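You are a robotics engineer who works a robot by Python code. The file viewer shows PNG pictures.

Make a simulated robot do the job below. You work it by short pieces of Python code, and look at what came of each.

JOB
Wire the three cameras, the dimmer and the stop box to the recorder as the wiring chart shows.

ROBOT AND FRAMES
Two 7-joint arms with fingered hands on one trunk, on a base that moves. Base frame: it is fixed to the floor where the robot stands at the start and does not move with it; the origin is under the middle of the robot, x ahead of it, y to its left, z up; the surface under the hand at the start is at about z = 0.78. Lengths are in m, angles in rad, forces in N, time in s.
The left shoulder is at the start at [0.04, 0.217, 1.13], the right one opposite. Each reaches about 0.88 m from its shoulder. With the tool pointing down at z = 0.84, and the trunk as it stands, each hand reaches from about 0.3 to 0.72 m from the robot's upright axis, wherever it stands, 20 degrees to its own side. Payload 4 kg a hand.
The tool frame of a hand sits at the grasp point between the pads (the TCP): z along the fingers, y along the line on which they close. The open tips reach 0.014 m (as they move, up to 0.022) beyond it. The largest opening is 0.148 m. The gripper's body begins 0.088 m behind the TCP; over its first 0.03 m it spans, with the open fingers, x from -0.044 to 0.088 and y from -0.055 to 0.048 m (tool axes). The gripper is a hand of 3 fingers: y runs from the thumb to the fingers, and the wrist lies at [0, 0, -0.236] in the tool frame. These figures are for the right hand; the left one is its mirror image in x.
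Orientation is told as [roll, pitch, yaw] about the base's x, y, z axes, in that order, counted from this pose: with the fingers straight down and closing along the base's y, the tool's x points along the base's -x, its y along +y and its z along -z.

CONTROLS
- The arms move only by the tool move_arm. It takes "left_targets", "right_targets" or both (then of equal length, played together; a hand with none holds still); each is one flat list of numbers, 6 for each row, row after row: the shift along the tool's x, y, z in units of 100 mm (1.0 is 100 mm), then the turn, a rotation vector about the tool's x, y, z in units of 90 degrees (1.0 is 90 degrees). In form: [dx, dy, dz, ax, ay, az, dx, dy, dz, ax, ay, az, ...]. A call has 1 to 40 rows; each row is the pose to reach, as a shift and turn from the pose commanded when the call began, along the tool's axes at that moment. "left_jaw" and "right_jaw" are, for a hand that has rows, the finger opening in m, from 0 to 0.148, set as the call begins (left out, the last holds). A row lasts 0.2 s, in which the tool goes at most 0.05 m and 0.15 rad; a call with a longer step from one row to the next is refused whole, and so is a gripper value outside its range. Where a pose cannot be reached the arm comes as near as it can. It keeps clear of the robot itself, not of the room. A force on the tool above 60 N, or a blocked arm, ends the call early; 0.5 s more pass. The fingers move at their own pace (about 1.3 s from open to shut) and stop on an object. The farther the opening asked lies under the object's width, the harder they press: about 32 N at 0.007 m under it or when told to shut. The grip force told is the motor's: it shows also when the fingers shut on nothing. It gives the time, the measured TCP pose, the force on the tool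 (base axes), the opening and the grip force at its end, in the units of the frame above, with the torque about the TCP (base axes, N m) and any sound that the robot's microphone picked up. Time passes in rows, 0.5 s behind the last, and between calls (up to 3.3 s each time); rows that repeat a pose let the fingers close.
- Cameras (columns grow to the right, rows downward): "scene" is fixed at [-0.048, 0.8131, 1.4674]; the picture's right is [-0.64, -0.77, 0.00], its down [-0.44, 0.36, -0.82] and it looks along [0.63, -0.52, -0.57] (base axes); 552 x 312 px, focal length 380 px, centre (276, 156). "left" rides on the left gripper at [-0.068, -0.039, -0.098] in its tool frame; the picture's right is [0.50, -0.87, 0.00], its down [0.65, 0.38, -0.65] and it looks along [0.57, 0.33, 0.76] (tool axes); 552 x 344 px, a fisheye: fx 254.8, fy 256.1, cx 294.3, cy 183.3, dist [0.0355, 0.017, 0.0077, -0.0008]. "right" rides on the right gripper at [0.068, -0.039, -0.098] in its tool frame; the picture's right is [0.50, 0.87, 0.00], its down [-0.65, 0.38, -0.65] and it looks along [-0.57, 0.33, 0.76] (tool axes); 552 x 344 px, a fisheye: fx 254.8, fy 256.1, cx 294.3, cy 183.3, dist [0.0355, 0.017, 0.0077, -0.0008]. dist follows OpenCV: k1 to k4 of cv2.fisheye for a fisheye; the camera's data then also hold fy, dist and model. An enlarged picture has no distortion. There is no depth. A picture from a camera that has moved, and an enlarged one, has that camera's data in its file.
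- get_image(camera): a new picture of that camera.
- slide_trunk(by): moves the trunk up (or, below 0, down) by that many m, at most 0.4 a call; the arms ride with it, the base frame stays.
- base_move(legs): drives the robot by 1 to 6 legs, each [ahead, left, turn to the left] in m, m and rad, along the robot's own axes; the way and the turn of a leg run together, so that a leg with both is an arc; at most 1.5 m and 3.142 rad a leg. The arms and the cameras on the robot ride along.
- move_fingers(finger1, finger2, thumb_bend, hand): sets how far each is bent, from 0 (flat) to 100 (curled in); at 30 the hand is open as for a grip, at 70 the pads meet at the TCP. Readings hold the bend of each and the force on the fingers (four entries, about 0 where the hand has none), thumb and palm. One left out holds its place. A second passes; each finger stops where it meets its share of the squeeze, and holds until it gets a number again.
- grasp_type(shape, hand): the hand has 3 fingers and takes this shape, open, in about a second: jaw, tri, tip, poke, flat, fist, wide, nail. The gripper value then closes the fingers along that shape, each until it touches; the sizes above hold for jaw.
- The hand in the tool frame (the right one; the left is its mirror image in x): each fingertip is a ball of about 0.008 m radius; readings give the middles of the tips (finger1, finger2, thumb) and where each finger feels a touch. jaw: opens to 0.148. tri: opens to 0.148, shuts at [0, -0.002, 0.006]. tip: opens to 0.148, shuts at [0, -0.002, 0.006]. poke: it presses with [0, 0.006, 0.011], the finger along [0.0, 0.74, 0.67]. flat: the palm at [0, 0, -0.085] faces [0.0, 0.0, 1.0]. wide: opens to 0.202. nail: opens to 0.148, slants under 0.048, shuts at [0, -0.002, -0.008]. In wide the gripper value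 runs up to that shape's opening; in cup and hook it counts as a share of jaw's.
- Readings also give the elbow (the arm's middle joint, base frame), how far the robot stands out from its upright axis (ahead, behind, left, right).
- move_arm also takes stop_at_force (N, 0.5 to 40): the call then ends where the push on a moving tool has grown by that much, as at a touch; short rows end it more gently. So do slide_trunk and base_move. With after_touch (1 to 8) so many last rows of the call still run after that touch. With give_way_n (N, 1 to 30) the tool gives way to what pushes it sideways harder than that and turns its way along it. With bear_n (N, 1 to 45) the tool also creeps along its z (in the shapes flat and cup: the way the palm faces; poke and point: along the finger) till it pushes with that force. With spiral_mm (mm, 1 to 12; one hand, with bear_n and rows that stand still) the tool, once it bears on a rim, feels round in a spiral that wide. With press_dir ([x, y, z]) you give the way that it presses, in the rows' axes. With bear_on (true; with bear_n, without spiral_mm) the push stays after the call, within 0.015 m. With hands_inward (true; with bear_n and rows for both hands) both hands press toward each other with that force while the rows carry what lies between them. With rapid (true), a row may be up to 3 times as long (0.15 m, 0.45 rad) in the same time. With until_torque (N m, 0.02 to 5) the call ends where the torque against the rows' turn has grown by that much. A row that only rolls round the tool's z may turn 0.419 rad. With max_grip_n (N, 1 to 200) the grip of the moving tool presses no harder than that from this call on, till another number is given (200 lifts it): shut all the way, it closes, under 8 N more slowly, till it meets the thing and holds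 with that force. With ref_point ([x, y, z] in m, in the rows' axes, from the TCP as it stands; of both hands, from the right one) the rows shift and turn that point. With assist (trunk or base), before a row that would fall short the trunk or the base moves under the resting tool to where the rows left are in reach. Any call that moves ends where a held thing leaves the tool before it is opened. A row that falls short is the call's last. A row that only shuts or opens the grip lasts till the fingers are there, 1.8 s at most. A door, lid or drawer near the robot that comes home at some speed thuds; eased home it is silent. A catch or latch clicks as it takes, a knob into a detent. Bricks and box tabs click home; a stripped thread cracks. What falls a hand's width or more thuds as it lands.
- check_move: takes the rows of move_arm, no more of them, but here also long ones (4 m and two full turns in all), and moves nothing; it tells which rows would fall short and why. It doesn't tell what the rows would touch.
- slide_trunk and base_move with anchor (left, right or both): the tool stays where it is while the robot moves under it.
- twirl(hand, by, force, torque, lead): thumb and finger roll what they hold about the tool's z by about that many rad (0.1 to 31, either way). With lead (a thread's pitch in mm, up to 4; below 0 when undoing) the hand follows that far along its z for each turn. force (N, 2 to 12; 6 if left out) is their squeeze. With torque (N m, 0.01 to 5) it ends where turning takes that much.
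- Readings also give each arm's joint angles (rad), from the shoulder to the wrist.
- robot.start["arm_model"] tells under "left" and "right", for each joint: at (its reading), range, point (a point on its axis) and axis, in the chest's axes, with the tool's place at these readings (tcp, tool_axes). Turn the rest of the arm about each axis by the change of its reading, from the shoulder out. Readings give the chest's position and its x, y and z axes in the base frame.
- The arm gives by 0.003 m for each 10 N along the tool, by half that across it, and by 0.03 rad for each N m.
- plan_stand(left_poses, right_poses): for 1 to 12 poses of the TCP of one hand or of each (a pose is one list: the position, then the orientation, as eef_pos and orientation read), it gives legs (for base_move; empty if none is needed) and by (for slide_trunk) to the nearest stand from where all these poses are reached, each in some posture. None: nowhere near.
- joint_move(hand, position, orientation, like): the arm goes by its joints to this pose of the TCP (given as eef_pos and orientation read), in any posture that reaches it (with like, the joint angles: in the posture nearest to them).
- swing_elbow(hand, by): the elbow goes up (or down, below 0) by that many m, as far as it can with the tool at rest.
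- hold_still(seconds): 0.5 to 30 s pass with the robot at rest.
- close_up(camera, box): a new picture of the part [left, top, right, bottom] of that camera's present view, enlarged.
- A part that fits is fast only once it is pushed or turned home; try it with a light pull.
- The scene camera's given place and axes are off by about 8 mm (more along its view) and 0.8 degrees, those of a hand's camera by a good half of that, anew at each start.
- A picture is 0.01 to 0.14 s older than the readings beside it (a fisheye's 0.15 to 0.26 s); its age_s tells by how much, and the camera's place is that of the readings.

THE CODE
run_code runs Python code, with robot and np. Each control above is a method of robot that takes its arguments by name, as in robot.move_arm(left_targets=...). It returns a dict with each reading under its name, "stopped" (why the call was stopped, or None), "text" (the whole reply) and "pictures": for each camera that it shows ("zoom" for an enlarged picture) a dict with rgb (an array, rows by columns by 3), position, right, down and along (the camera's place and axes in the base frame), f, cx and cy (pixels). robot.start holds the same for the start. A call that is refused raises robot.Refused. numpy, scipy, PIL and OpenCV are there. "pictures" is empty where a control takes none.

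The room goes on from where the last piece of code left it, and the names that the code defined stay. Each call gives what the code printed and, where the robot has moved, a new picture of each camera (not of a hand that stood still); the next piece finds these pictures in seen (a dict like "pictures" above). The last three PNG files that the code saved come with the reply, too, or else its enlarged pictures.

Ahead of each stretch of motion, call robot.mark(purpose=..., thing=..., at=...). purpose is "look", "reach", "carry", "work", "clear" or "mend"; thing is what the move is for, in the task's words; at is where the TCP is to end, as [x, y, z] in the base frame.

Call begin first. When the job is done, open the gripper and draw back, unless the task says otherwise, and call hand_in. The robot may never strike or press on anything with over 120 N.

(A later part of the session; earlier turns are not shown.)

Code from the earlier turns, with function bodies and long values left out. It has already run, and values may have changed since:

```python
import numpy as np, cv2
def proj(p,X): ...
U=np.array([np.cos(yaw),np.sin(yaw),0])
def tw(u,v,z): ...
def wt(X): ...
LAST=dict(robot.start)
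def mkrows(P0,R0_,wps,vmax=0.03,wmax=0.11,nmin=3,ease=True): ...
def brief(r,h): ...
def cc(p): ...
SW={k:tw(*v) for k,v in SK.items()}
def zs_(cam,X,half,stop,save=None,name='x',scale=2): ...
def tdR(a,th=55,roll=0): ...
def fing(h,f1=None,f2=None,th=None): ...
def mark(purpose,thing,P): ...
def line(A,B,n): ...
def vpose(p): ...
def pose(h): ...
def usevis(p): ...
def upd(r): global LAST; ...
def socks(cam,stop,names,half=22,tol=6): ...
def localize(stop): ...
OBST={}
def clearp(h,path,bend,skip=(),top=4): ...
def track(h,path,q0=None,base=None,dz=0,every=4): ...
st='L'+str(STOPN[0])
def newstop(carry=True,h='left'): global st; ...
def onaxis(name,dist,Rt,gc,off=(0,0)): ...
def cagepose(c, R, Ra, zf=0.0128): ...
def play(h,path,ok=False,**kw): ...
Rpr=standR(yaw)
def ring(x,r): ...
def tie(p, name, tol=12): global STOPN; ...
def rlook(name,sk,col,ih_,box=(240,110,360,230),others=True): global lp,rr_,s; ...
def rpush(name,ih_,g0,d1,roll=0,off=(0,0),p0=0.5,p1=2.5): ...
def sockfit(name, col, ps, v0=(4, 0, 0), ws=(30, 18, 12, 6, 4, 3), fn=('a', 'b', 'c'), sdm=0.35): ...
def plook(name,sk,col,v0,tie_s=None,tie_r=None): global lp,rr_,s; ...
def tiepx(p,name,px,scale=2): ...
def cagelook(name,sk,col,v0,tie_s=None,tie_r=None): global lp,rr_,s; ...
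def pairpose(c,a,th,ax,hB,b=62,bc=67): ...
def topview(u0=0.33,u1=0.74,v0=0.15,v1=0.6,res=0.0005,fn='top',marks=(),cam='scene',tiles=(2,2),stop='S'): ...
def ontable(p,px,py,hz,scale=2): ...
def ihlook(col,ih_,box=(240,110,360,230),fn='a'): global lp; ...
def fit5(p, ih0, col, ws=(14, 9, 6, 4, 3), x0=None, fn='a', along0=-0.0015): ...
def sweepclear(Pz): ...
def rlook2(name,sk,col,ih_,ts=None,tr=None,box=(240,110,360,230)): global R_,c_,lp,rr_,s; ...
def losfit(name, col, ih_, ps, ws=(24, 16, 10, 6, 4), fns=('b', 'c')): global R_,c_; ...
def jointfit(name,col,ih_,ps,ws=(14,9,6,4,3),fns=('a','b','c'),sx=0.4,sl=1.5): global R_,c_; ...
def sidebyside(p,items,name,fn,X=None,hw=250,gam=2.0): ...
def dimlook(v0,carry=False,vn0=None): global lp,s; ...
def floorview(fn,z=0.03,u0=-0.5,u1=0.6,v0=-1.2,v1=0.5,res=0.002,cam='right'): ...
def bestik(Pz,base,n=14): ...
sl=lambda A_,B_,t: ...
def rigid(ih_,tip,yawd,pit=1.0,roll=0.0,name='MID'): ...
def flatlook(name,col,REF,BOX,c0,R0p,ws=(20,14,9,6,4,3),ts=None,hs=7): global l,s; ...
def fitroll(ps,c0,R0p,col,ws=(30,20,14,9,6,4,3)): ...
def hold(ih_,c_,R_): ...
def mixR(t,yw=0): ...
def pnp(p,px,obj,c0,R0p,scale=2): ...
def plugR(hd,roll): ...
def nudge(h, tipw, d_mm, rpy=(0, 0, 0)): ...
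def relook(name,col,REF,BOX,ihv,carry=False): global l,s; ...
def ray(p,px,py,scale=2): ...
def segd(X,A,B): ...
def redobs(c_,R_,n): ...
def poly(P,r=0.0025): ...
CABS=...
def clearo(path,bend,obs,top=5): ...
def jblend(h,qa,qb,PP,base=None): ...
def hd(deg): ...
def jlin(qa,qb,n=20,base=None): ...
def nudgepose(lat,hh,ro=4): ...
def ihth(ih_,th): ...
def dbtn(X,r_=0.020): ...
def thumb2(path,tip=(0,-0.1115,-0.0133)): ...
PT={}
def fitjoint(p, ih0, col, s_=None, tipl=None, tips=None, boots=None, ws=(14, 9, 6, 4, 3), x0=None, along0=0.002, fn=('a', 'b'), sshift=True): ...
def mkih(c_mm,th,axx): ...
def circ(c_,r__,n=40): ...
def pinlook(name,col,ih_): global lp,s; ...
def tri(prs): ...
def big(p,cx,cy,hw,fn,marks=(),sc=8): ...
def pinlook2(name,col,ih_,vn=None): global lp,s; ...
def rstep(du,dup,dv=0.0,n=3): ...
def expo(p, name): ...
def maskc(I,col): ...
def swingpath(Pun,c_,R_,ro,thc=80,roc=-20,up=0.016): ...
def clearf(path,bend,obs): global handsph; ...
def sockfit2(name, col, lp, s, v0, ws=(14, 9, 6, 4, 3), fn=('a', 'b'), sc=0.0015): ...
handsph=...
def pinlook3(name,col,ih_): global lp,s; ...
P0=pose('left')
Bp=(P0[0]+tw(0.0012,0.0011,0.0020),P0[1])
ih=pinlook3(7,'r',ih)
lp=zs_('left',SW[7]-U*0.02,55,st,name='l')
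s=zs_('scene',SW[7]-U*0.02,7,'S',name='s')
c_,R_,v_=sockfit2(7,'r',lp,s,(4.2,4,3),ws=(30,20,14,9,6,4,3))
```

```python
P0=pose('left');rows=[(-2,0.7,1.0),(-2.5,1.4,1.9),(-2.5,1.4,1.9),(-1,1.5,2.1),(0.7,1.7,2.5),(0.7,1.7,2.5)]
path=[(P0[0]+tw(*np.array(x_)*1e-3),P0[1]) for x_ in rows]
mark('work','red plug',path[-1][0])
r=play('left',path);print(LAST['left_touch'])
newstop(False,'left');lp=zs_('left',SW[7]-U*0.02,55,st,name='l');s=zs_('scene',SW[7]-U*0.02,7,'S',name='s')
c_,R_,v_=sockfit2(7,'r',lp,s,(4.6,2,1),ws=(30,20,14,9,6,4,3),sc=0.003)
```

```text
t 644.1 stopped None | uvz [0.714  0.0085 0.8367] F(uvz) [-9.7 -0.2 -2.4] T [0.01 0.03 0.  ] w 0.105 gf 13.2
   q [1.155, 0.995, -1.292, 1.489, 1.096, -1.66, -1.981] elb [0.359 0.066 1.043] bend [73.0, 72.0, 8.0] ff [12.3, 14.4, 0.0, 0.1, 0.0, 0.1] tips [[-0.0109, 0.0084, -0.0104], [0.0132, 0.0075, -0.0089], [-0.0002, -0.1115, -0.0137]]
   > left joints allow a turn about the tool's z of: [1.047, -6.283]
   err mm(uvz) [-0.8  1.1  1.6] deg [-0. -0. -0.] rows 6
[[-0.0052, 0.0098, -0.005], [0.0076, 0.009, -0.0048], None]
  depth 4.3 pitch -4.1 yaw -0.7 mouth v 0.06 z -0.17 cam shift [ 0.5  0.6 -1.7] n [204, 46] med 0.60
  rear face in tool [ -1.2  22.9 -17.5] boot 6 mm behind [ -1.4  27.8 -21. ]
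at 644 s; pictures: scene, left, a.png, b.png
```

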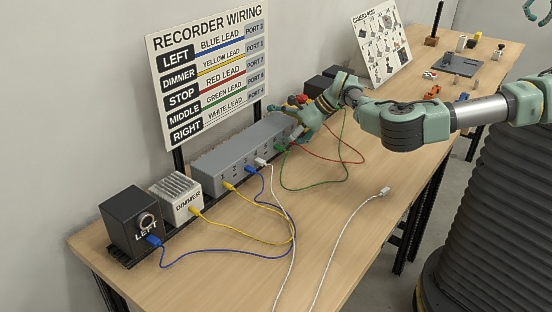

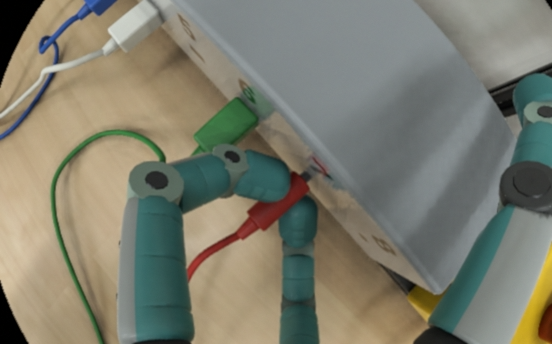

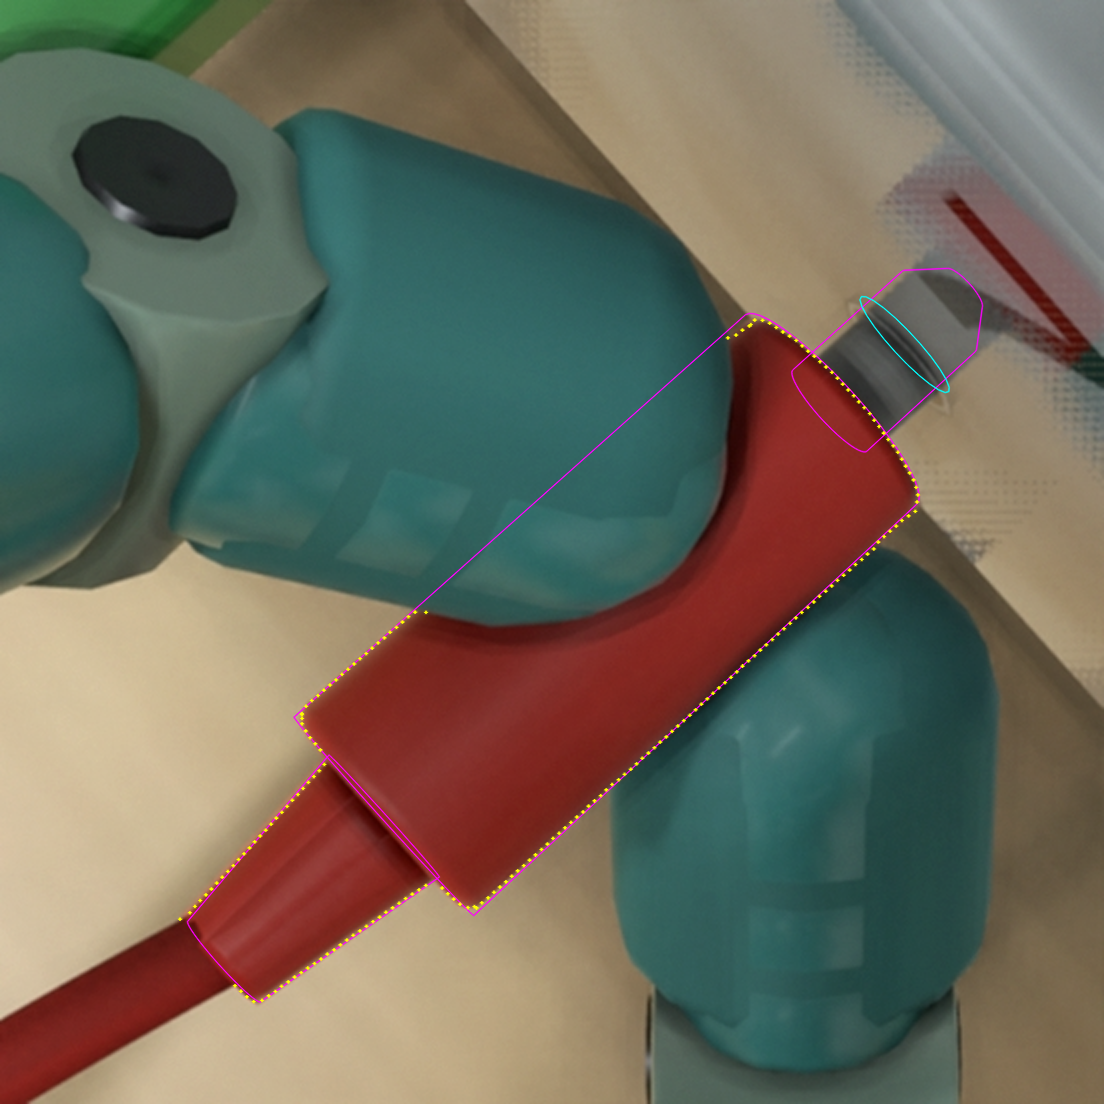

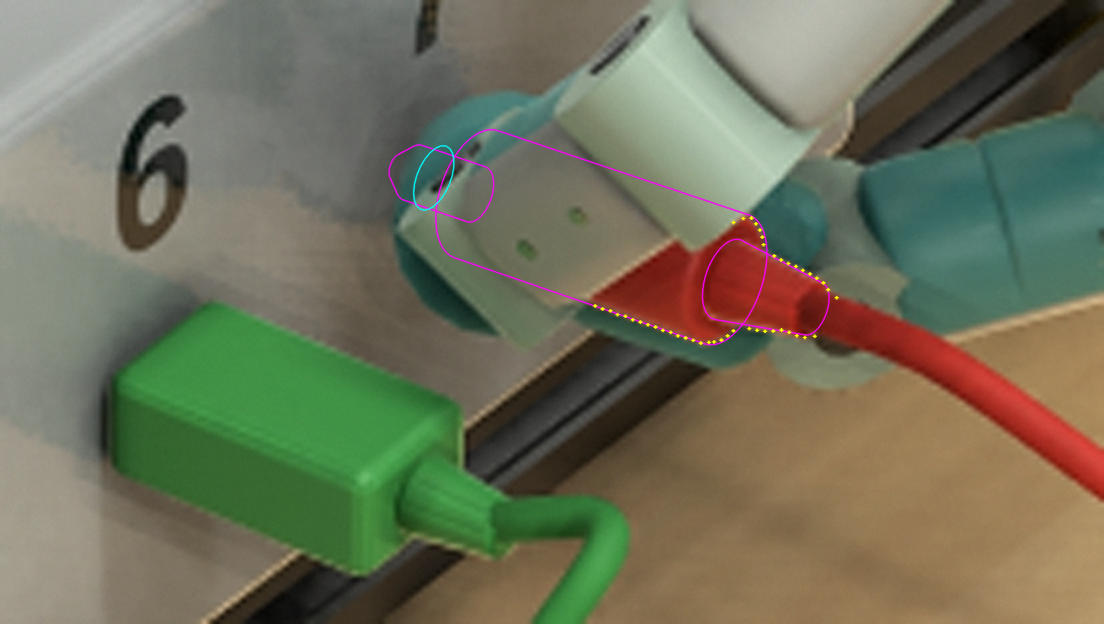

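```python
c7,R7=SW[7]-U*(0.0241-0.0048),Rpr.copy()
Pv=vpose(lp);Pun=(Pv[0]+tw(-0.002,0,-0.001),Pv[1])
CABS['g1cab']=poly([(0.681,0.051,0.834),(0.668,0.047,0.836),(0.662,0.053,0.832),(0.66,0.065,0.822),(0.645,0.10,0.80),(0.62,0.14,0.783)])
CABS['r2cab']=poly([(0.676,0.007,0.833),(0.655,0.010,0.826),(0.63,0.003,0.808),(0.60,-0.02,0.79),(0.57,-0.06,0.783)])
obs={**redobs(c7,R7,'r2'),'g':CABS['gcab'],'g1c':CABS['g1cab'],'rc':CABS['r2cab']}
def clearall(path,bend,thumb=False):
    global handsph
    hs=handsph
    if not thumb: handsph=lambda h_,b_,*k:[s_ for s_ in hs(h_,b_) if s_[0][:2]!='th']
    try: clearo(path,bend,obs,top=4);clearp('left',path,bend)
    finally: handsph=hs
for roc in (0,15,30):
    path,G=swingpath(Pun,c7,R7,31,80,roc,up=0.012);print('roll',roc,len(path),thumb2(path)[:1]);track('left',path,every=20)
    clearall([Pun]+path,[63,55,30]);clearall([G,(G[0]+U*0.012,G[1])],[63,63,63],True)
```

```text
roll 0 11 [('rec', np.float64(9.3))]
    10 [ 0.49  1.27 -1.09  1.73 -0.46 -0.88 -0.79] elb [0.24 0.15 1.02] m 0.78 dq 0.07
   things mm: [('g1c', -3.2, 'f1dip', 7), ('r2', 6.8, 'f1ball', 7), ('r2ends', 8.1, 'f1ball', 9), ('rc', 9.5, 'f1ball', 9)]
   plugs mm: [('g1', -1.7, 'f1dist', 5)]
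   clearance mm: [('rec', np.float64(5.7), 'f1ball', 0), ('table', np.float64(15.3), 'f2tip', 0), ('rail', np.float64(17.7), 'f2ball', 0)]
   things mm: [('g1c', 5.5, 'f1mid', 1), ('r2', 6.3, 'thball', 1), ('r2ends', 9.3, 'thball', 0), ('rc', 9.9, 'f2ball', 0)]
   plugs mm: [('g1', 6.3, 'f1dist', 1)]
   clearance mm: [('rec', np.float64(16.4), 'thtip', 1), ('table', np.float64(27.9), 'f1pip', 0), ('rail', np.float64(33.6), 'f1tip', 1)]
roll 15 10 [('rec', np.float64(9.3))]
    9 [ 0.6   1.26 -1.23  1.75 -0.39 -0.99 -1.02] elb [0.25 0.14 1.02] m 0.77 dq 0.07
   things mm: [('g1c', -2.9, 'f1dip', 8), ('r2', 7.7, 'f1ball', 0), ('r2ends', 9.5, 'f1ball', 9), ('rc', 10.2, 'f2prox', 10)]
   plugs mm: [('g1', -0.9, 'f1dist', 4)]
   clearance mm: [('rec', np.float64(5.7), 'f1ball', 0), ('table', np.float64(13.4), 'f2pip', 10), ('rail', np.float64(17.7), 'f2ball', 0)]
   things mm: [('g1c', -2.4, 'f1mid', 1), ('r2', 6.3, 'thball', 1), ('r2ends', 9.3, 'thball', 1), ('rc', 9.6, 'f2ball', 0)]
   plugs mm: [('g1', 1.7, 'f1dip', 1)]
   clearance mm: [('rec', np.float64(16.4), 'thtip', 1), ('table', np.float64(17.7), 'f2pip', 0), ('rail', np.float64(31.5), 'f2tip', 1)]
roll 30 9 [('rec', np.float64(9.5))]
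    8 [ 0.68  1.25 -1.34  1.75 -0.34 -1.09 -1.24] elb [0.26 0.14 1.02] m 0.76 dq 0.08
   things mm: [('g1c', -2.1, 'f1dip', 9), ('rc', -0.9, 'f2prox', 9), ('r2', 7.7, 'f1ball', 0), ('r2ends', 9.9, 'f1ball', 9)]
   plugs mm: [('g1', -0.3, 'f1dist', 2)]
   clearance mm: [('table', np.float64(3.9), 'f2pip', 9), ('rec', np.float64(5.7), 'f1ball', 0), ('rail', np.float64(17.7), 'f2ball', 0)]
   things mm: [('g1c', -3.9, 'f1dip', 1), ('rc', 0.3, 'f2prox', 0), ('r2', 6.3, 'thball', 1), ('r2ends', 9.3, 'thball', 1)]
   plugs mm: [('g1', 0.9, 'f1dip', 1)]
   clearance mm: [('table', np.float64(9.4), 'f2pip', 0), ('rec', np.float64(16.4), 'thtip', 1), ('rail', np.float64(30.2), 'f2tip', 1)]
at 644 s; pictures: none, as the robot has not moved
```

```python
def minclear(path,bend,thumb=False):
    S=[s_ for s_ in handsph('left',bend) if thumb or s_[0][:2]!='th'];C=np.array([s_[1] for s_ in S]);Rr=np.array([s_[2] for s_ in S]);out={}
    X=np.concatenate([C@R_.T+P_ for P_,R_ in path]);RR_=np.tile(Rr,len(path))
    for n,segs in obs.items(): out[n]=min((segd(X,A_,B_)-RR_-r__).min() for A_,B_,r__ in segs)
    c_,Rb_=OBST['g1'];Y=(X-c_)@Rb_;out['g1']=(np.minimum(np.linalg.norm(Y-np.clip(Y,[-.015,-.0085,-.006],[.015,.0085,.006]),axis=1),np.linalg.norm(Y-np.clip(Y,[-.025,-.004,-.003],[.0245,.004,.003]),axis=1))-RR_).min()
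    return out
def swing2(Pun,G,x,roc):
    M1=(Pun[0]+tw(x[0],x[1],x[2])*1e-3,tdR(U,42,x[6]));M2=(G[0]+tw(x[3],x[4],x[5])*1e-3,tdR(U,66,x[7]));return mkrows(*Pun,[M1,M2,G],wmax=0.07,vmax=0.008)
from scipy.optimize import minimize
best=None
for roc in (0,-10):
    G=cagepose(c7,R7,tdR(U,80,roc),0.014)
    f=lambda x:-min(minclear(swing2(Pun,G,x,roc)[1:],[63,55,30]).values())*1000+0.0015*np.sum((x[:6]-np.array([-8,0,8,6,0,8]))**2)
    r_=minimize(f,[-8,-3,14,8,-3,14,25,5],method='Nelder-Mead',options=dict(maxfev=250,initial_simplex=np.vstack([[-8,-3,14,8,-3,14,25,5]]+[np.array([-8,-3,14,8,-3,14,25,5])+5*np.eye(8)[i] for i in range(8)])))
    print(roc,r_.x.round(1),{k:round(v*1000,1) for k,v in minclear(swing2(Pun,G,r_.x,roc),[63,55,30]).items()},{k:round(v*1000,1) for k,v in minclear([G,(G[0]+U*0.012,G[1])],[63,63,63],True).items()})
    PT[roc]=r_.x
print({k:round(v*1000,1) for k,v in minclear([Pun],[63,55,30]).items()})
```

```text
0 [-3.9 -9.7 21.7 -4.9 -3.7 12.  37.7  8.5] {'r2': np.float64(5.7), 'r2ends': np.float64(6.8), 'g': np.float64(36.5), 'g1c': np.float64(5.8), 'rc': np.float64(5.8), 'g1': np.float64(1.5)} {'r2': np.float64(6.3), 'r2ends': np.float64(9.3), 'g': np.float64(36.5), 'g1c': np.float64(5.5), 'rc': np.float64(9.9), 'g1': np.float64(6.3)}
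-10 [-7.3 -9.1 18.4 -6.9 -4.8 20.  34.6 11.4] {'r2': np.float64(5.2), 'r2ends': np.float64(6.1), 'g': np.float64(35.2), 'g1c': np.float64(6.6), 'rc': np.float64(5.2), 'g1': np.float64(1.5)} {'r2': np.float64(6.3), 'r2ends': np.float64(9.3), 'g': np.float64(35.2), 'g1c': np.float64(11.9), 'rc': np.float64(9.6), 'g1': np.float64(10.4)}
{'r2': np.float64(7.7), 'r2ends': np.float64(10.7), 'g': np.float64(90.3), 'g1c': np.float64(12.2), 'rc': np.float64(23.2), 'g1': np.float64(0.3)}
at 644 s; pictures: none, as the robot has not moved
```

```python
P0=pose('left');Bp=(P0[0]+tw(-0.006,-0.0014,-0.0032),P0[1])
mark('clear','red plug',Bp[0])
r=play('left',line(P0,Bp,2));print(LAST['left_touch'])
r=fing('left',63,55);print(LAST['left_touch'])
newstop(False,'left');lp=zs_('left',SW[7]-U*0.02,55,st,name='l');s=zs_('scene',SW[7]-U*0.02,7,'S',name='s')
c_,R_,v_=sockfit2(7,'r',lp,s,(4.8,3,0),ws=(30,20,14,9,6,4,3),sc=0.003);print(wt(vpose(lp)[0]),wt(Pun[0]))
```

```text
t 644.9 stopped None | uvz [0.7137 0.008  0.8346] F(uvz) [-1.3  1.1 -1.1] T [ 0.01  0.03 -0.02] w 0.1035 gf 11.5
   q [1.15, 1.0, -1.292, 1.504, 1.091, -1.663, -1.965] elb [0.358 0.066 1.044] bend [73.0, 72.0, 8.0] ff [11.4, 11.9, 0.1, 0.0, 0.0, 0.0] tips [[-0.0112, 0.007, -0.0101], [0.0127, 0.0066, -0.0087], [-0.0002, -0.1115, -0.0137]]
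   > left joints allow a turn about the tool's z of: [1.047, -6.283]
   err mm(uvz) [5.8 0.9 1.1] deg [ 0.34  0.04 -0.15] rows 2
[[-0.0052, 0.0081, -0.0061], [0.0071, 0.0073, -0.0057], None]
t 646.9 stopped None | uvz [0.7117 0.007  0.8356] F(uvz) [-0.1 -0.1 -0.1] T [-0.05 -0.02  0.02] w 0.1112 gf 0.0
   q [1.148, 1.0, -1.293, 1.508, 1.091, -1.665, -1.962] elb [0.36  0.069 1.044] bend [62.0, 55.0, 8.0] ff [0.1, 0.0, 0.0, 0.0, 0.0, 0.1] tips [[-0.0194, 0.0112, 0.0063], [0.031, 0.0183, 0.0058], [-0.0002, -0.1115, -0.0137]]
[[-0.0052, 0.0081, -0.0061], [0.0071, 0.0073, -0.0057], None]
  depth 3.7 pitch 2.5 yaw 2.2 mouth v 0.13 z -0.32 cam shift [-0.6  1.2  0.3] n [245, 60] med 0.75
  rear face in tool [  2.3  22.9 -13.6] boot 6 mm behind [  2.6  28.1 -16.7]
[0.7119 0.0078 0.8342] [0.7125 0.0082 0.8326]
at 647 s; pictures: scene, left, a.png, b.png
```

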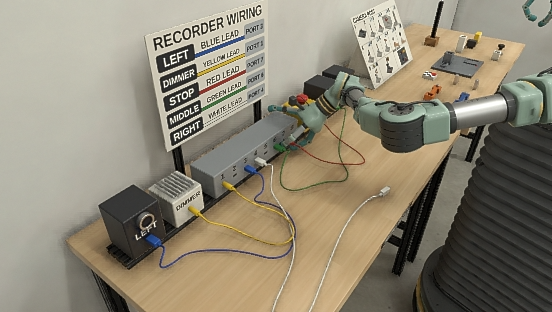

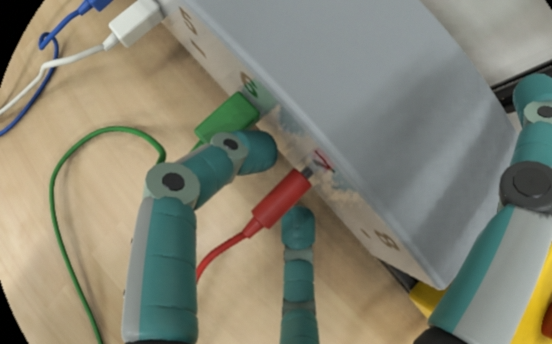

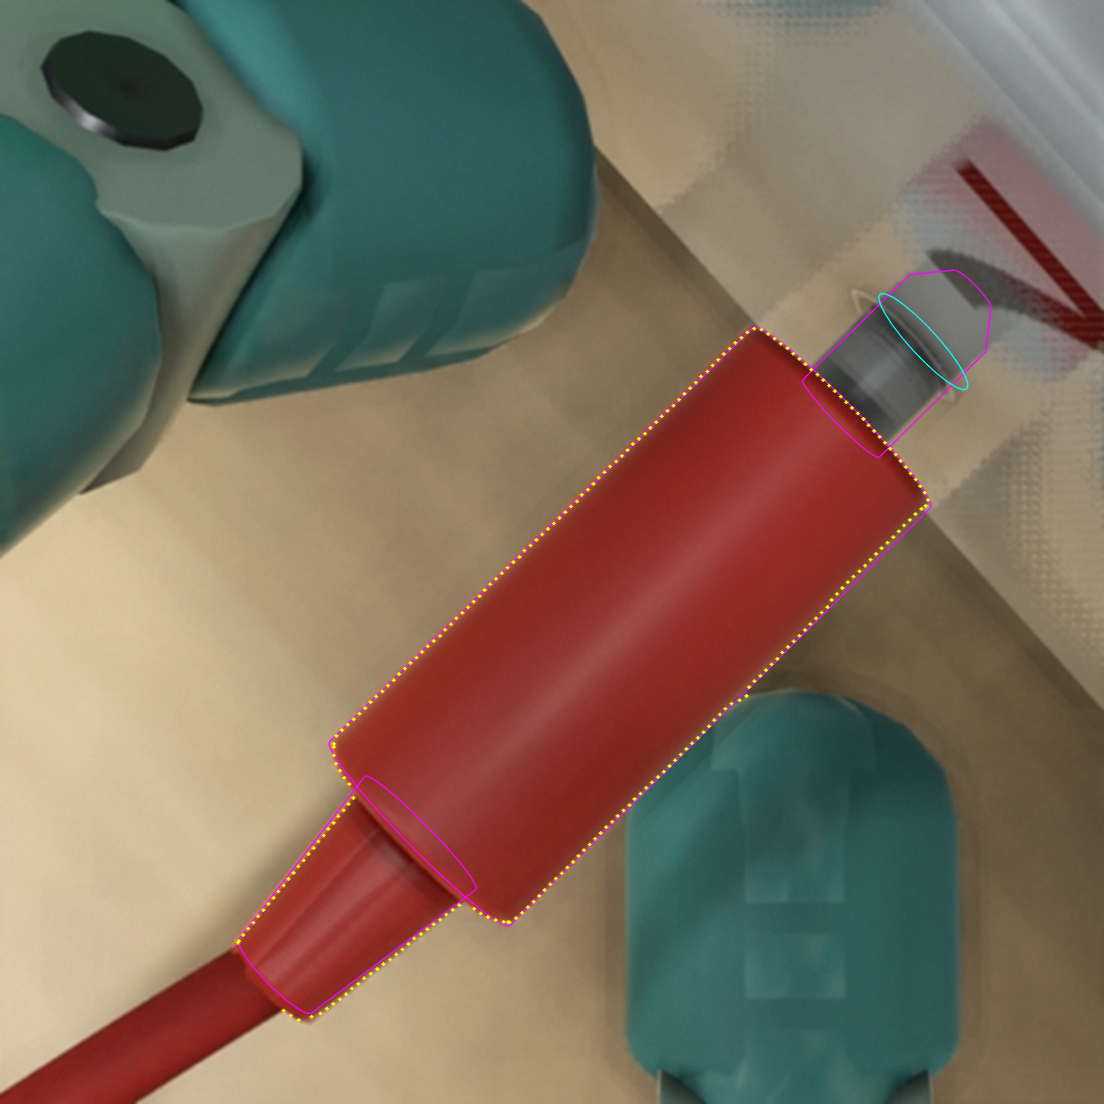

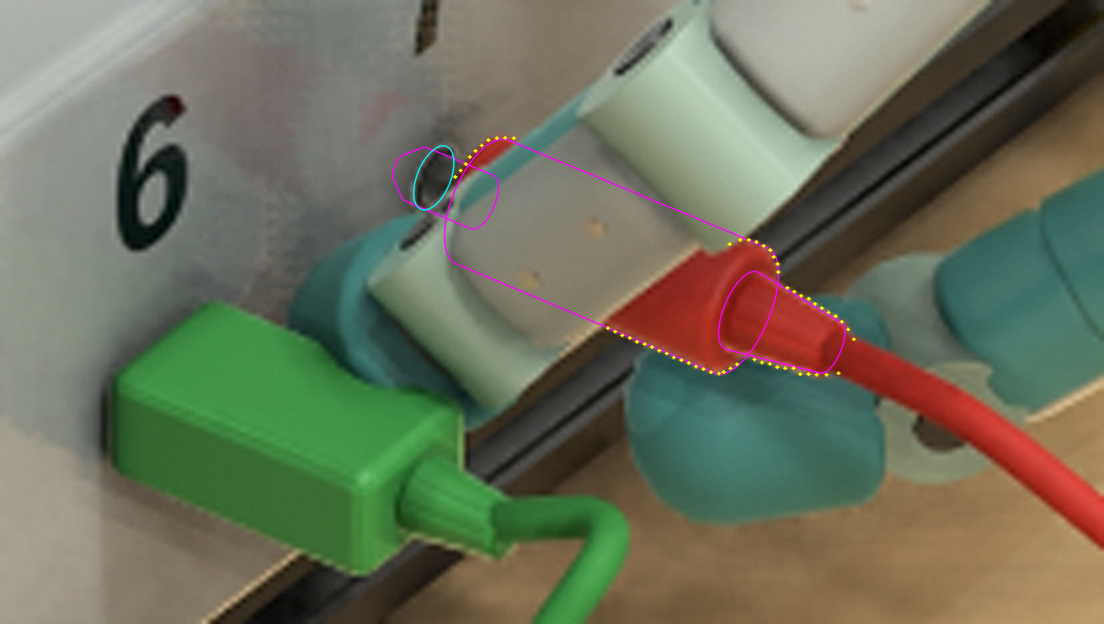

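```python
c7,R7=c_+U*0.0004,R_.copy();obs.update(redobs(c7,R7,'r2'));usevis(lp);P0=pose('left')
G=cagepose(c7,R7,tdR(U,80,-10),0.014);G=(G[0]+G[1]@np.array([0,-0.002,0]),G[1])
x=PT[-10].copy();x[2]-=1.5
M1=(P0[0]+tw(x[0],x[1],x[2])*1e-3,tdR(U,42,x[6]));M2=(G[0]+tw(x[3],x[4]+1,x[5]-1)*1e-3,tdR(U,66,x[7]));path=mkrows(*P0,[M1,M2,G],wmax=0.1,vmax=0.010)
print(len(path),{k:round(v*1000,1) for k,v in minclear(path,[62,55,30]).items()},thumb2(path)[:1])
mark('reach','red plug',G[0])
r=play('left',path)
r=fing('left',63,63,63)
r=upd(robot.hold_still(seconds=0.6));brief(r,'left')
newstop(False,'left');socks('left',st,[5,8],tol=6);localize(st);lp=zs_('left',SW[7]-U*0.025,55,st,name='l');s=zs_('scene',SW[7]-U*0.02,10,'S',name='s')
c_,R_,v_=sockfit2(7,'r',lp,s,(4.2,3,2),ws=(20,14,9,6,4,3))
```

```text
visual-read tcp mm [ 0.2  0.8 -1.4] [-0.08 -0.08 -0.  ]
15 {'r2': np.float64(7.5), 'r2ends': np.float64(7.9), 'g': np.float64(35.2), 'g1c': np.float64(6.5), 'rc': np.float64(5.4), 'g1': np.float64(1.8)} [('rec', np.float64(11.4))]
t 650.5 stopped None | uvz [0.6726 0.0063 0.8348] F(uvz) [ 0.3 -0.6  1.2] T [0.   0.   0.01] w 0.1102 gf 0.2
   q [0.527, 1.299, -1.127, 1.744, -0.496, -0.846, -0.59] elb [0.242 0.149 1.024] bend [63.0, 55.0, 8.0] ff [0.0, 0.0, 0.0, 0.1, 0.0, 0.0] tips [[-0.0178, 0.0108, 0.006], [0.031, 0.0183, 0.0058], [-0.0002, -0.1115, -0.0137]]
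   > left joints allow a turn about the tool's z of: [2.618, -6.283]
   err mm(uvz) [ 0.7  0.7 -1.4] deg [-0.29  0.    0.22] rows 15
t 651.8 stopped None | uvz [0.6728 0.0061 0.8349] F(uvz) [1.3 0.3 0.3] T [-0.01  0.03 -0.02] w 0.0266 gf 0.0
   q [0.527, 1.299, -1.127, 1.744, -0.496, -0.846, -0.59] elb [0.242 0.149 1.024] bend [63.0, 63.0, 63.0] ff [0.1, 0.0, 0.0, 0.0, 0.0, 0.0] tips [[-0.0178, 0.0108, 0.006], [0.0182, 0.0099, 0.0055], [0.0, -0.0273, 0.01]]
t 652.4 stopped None | uvz [0.6727 0.0063 0.8349] F(uvz) [-0.4 -0.4 -0.7] T [-0.01 -0.01 -0.03] w 0.0213 gf 0.0
   q [0.527, 1.299, -1.127, 1.744, -0.496, -0.846, -0.59] elb [0.242 0.149 1.024] bend [63.0, 63.0, 63.0] ff [0.0, 0.0, 0.1, 0.1, 0.0, 0.0] tips [[-0.0178, 0.0108, 0.006], [0.0182, 0.0099, 0.0055], [-0.0007, -0.0211, 0.0061]]
  s 8 [ -6.1 -10.6]
  loc L200 [ 0.4  0.6 -0. ] [-0.09  0.05  0.01] res 0.1
  depth 4.3 pitch 3.7 yaw 3.9 mouth v 0.09 z -0.23 cam shift [-1.2  0.6 -0. ] n [172, 116] med 0.64
  rear face in tool [-0.1 -0.1 13.1] boot 6 mm behind [0.2 1.4 7.3]
at 652 s; pictures: scene, left, a.png, b.png
```

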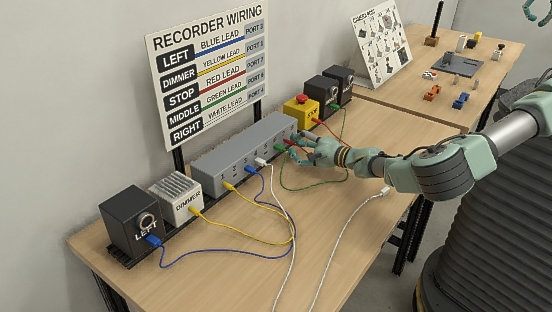

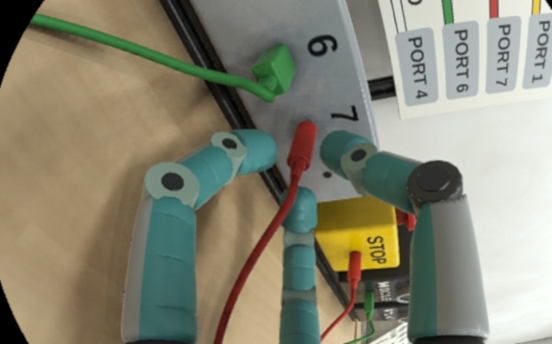

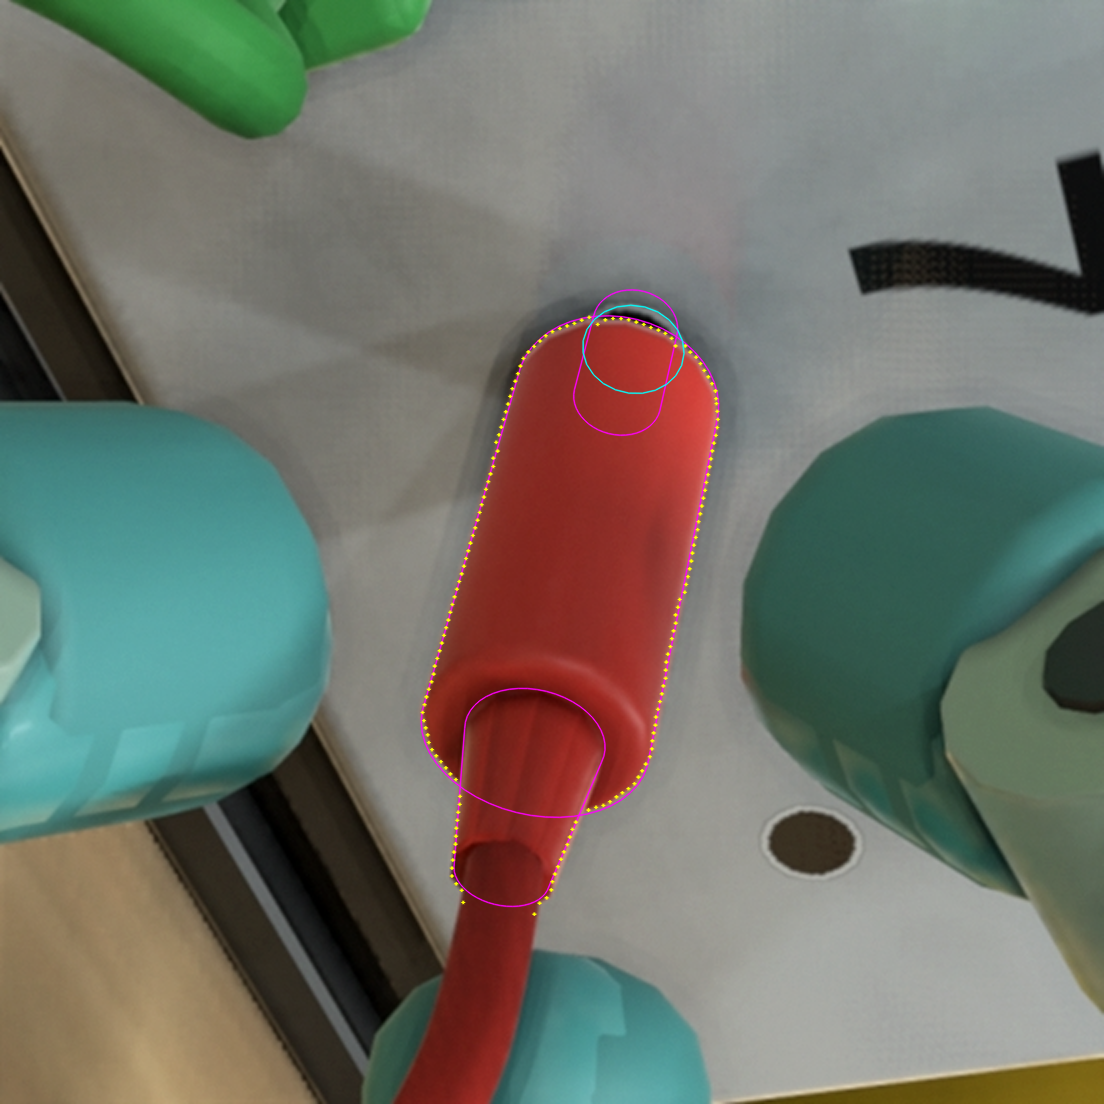

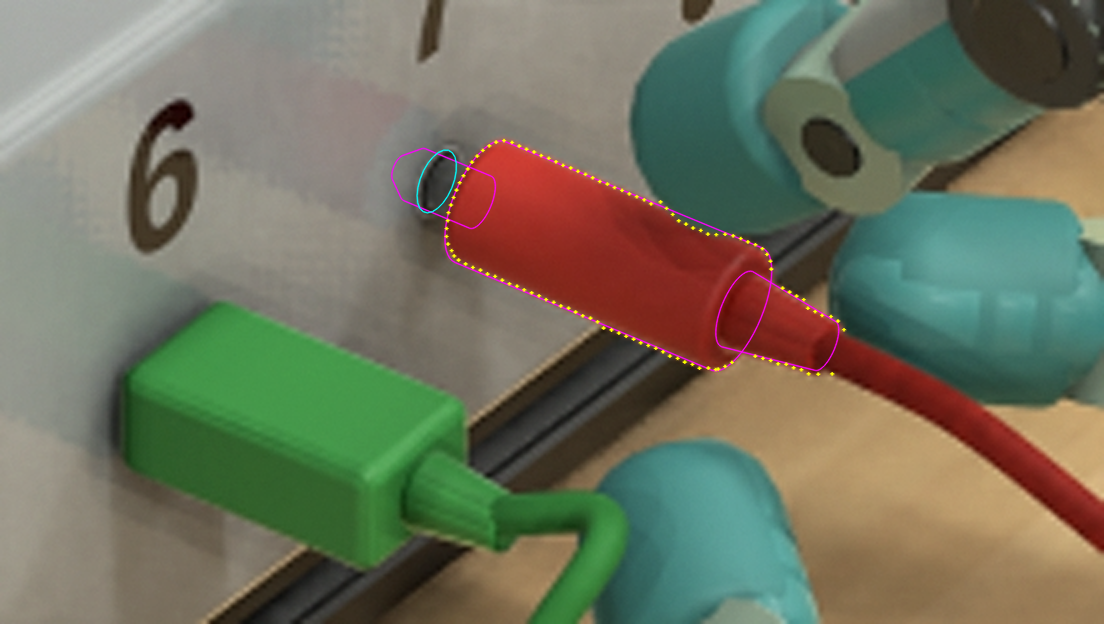

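```python
usevis(lp);P0=pose('left');A=(P0[0]+P0[1]@np.array([0,-0.6,-1.1])*1e-3,P0[1])
mark('reach','red plug',A[0])
r=play('left',[A])
r=fing('left',73,73,73);print(LAST['left_touch'])
newstop(False,'left');lp=zs_('left',SW[7]-U*0.025,55,st,name='l');s=zs_('scene',SW[7]-U*0.02,10,'S',name='s')
c_,R_,v_=sockfit2(7,'r',lp,s,v_[:3],ws=(20,14,9,6,4,3))
```

```text
visual-read tcp mm [ 0.3 -0.8 -0.9] [ 0.14  0.18 -0.08]
t 653.0 stopped None | uvz [0.6719 0.0029 0.8356] F(uvz) [ 0.9 -0.7 -0.8] T [-0.01  0.   -0.01] w 0.0213 gf 0.1
   q [0.525, 1.3, -1.127, 1.749, -0.492, -0.852, -0.592] elb [0.241 0.148 1.022] bend [63.0, 63.0, 63.0] ff [0.1, 0.0, 0.1, 0.0, 0.1, 0.0] tips [[-0.0178, 0.0108, 0.006], [0.0182, 0.0099, 0.0055], [-0.0007, -0.0211, 0.0061]]
   > left joints allow a turn about the tool's z of: [2.618, -6.283]
   err mm(uvz) [ 0.2 -3.5 -0.1] deg [-0.  0. -0.] rows 1
t 654.3 stopped None | uvz [0.6719 0.0052 0.8365] F(uvz) [-1.5 -0.3  0.6] T [-0.   -0.05  0.04] w 0.0 gf 11.1
   q [0.524, 1.302, -1.127, 1.751, -0.492, -0.853, -0.59] elb [0.242 0.149 1.025] bend [69.0, 69.0, 70.0] ff [6.9, 7.8, 0.0, 0.0, 7.5, 0.0] tips [[-0.0093, 0.0067, 0.0061], [0.0081, 0.0048, 0.0062], [-0.0001, -0.0036, 0.0044]]
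[[-0.0038, 0.0061, 0.0061], [0.0036, 0.0052, 0.0052], [0.0005, 0.0011, 0.0074]]
  depth 4.3 pitch 5.1 yaw 4.3 mouth v 0.19 z -0.46 cam shift [ 0.7 -0.3 -0.1] n [88, 79] med 0.29
  rear face in tool [-1.3  1.4 15. ] boot 6 mm behind [-0.9  3.   9.2]
at 654 s; pictures: scene, left, a.png, b.png
```

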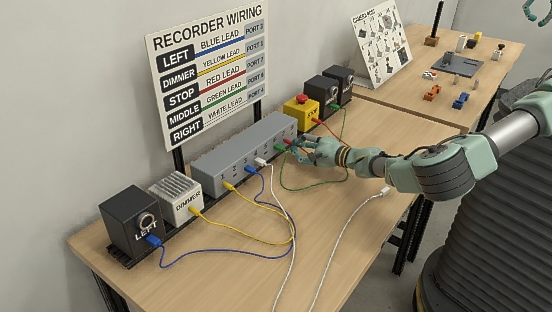

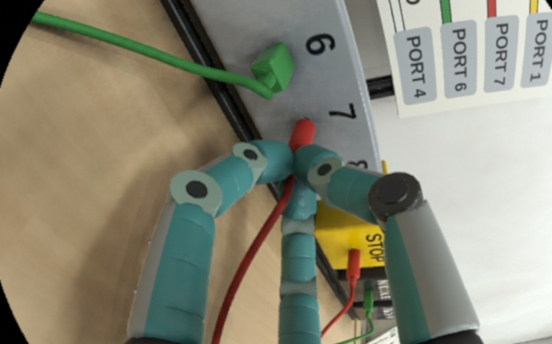

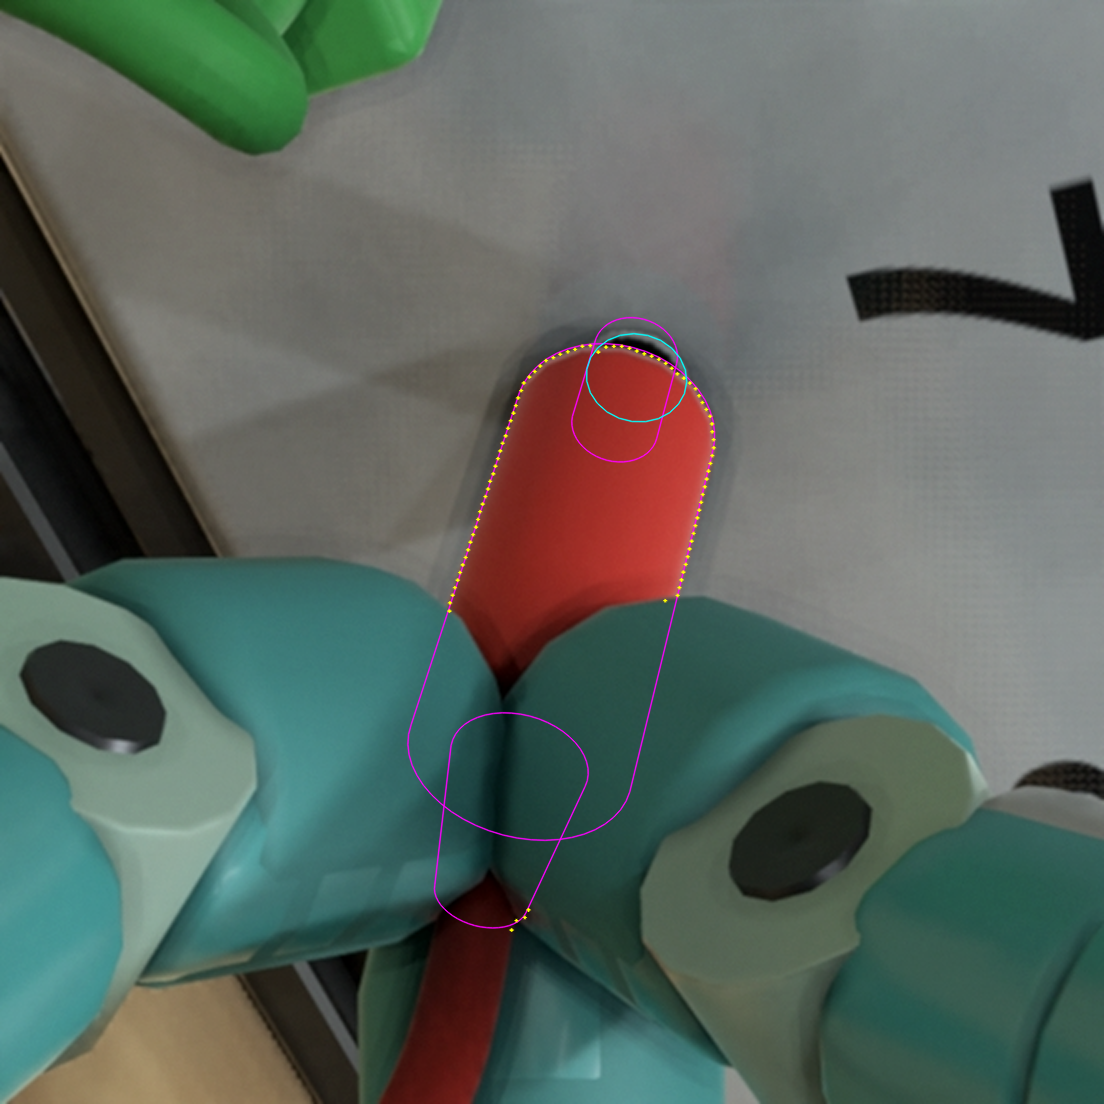

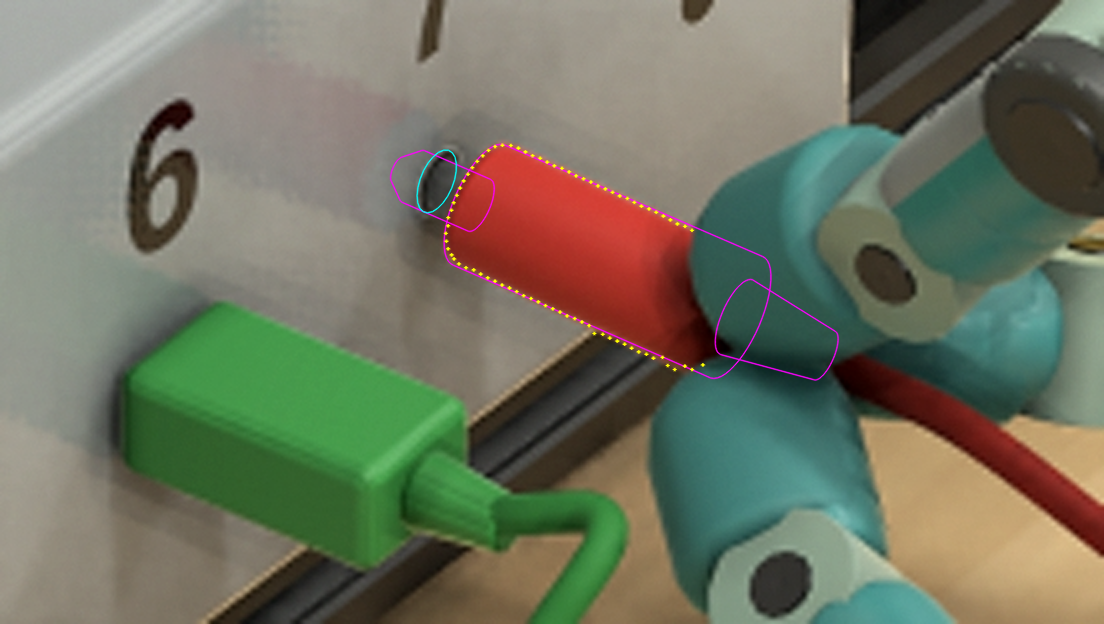

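```python
usevis(lp);P0=pose('left');gc=np.array([-0.0007,0.0022,0.0125]);Rt=P0[1]
print('ring off',(wt(P0[0]+Rt@gc-SW[7])*1000).round(1))
d0=(SW[7]-(P0[0]+Rt@gc))@U
Bp=onaxis(7,d0-0.002,Rt,gc,(0,-0.0005));Cp=onaxis(7,d0-0.0168,Rt,gc,(0.0006,0.0008))
mark('work','red plug',Bp[0]+U*0.005)
r=play('left',line(P0,Bp,2)+line(Bp,Cp,6));print(LAST['left_touch'])
newstop(False,'left');lp=zs_('left',SW[7]-U*0.02,55,st,name='l');s=zs_('scene',SW[7]-U*0.02,10,'S',name='s')
c_,R_,v_=sockfit2(7,'r',lp,s,(8.5,1,0),ws=(30,20,14,9,6,4,3))
```

```text
visual-read tcp mm [-0.4 -0.7 -1.6] [-0.04 -0.14 -0.19]
ring off [-36.8  -3.   -3.8]
t 656.3 stopped None | uvz [0.6798 0.0084 0.8396] F(uvz) [-19.6  -0.8   0.6] T [-0.02  0.06 -0.08] w 0.0 gf 16.6
   q [0.553, 1.292, -1.126, 1.71, -0.485, -0.796, -0.621] elb [0.243 0.148 1.025] bend [70.0, 69.0, 71.0] ff [11.7, 15.5, 0.1, 0.0, 6.6, 0.0] tips [[-0.0085, 0.003, 0.005], [0.0096, 0.0018, 0.0059], [-0.0005, -0.0056, 0.0043]]
   > left joints allow a turn about the tool's z of: [2.618, -6.283]
   > heard: snap
   err mm(uvz) [-8.9 -0.4 -1.5] deg [-0.53  0.07 -0.1 ] rows 8
[[-0.0042, 0.0035, 0.0097], [0.0062, 0.0043, 0.0106], [-0.0004, -0.0025, 0.009]]
  depth 9.6 pitch 0.9 yaw 1.5 mouth v 0.02 z -0.02 cam shift [ 0.1  0.6 -1.6] n [77, 69] med 0.39
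  rear face in tool [-0.1  1.7  9.9] boot 6 mm behind [0.1 3.  4. ]
at 656 s; pictures: scene, left, a.png, b.png
```

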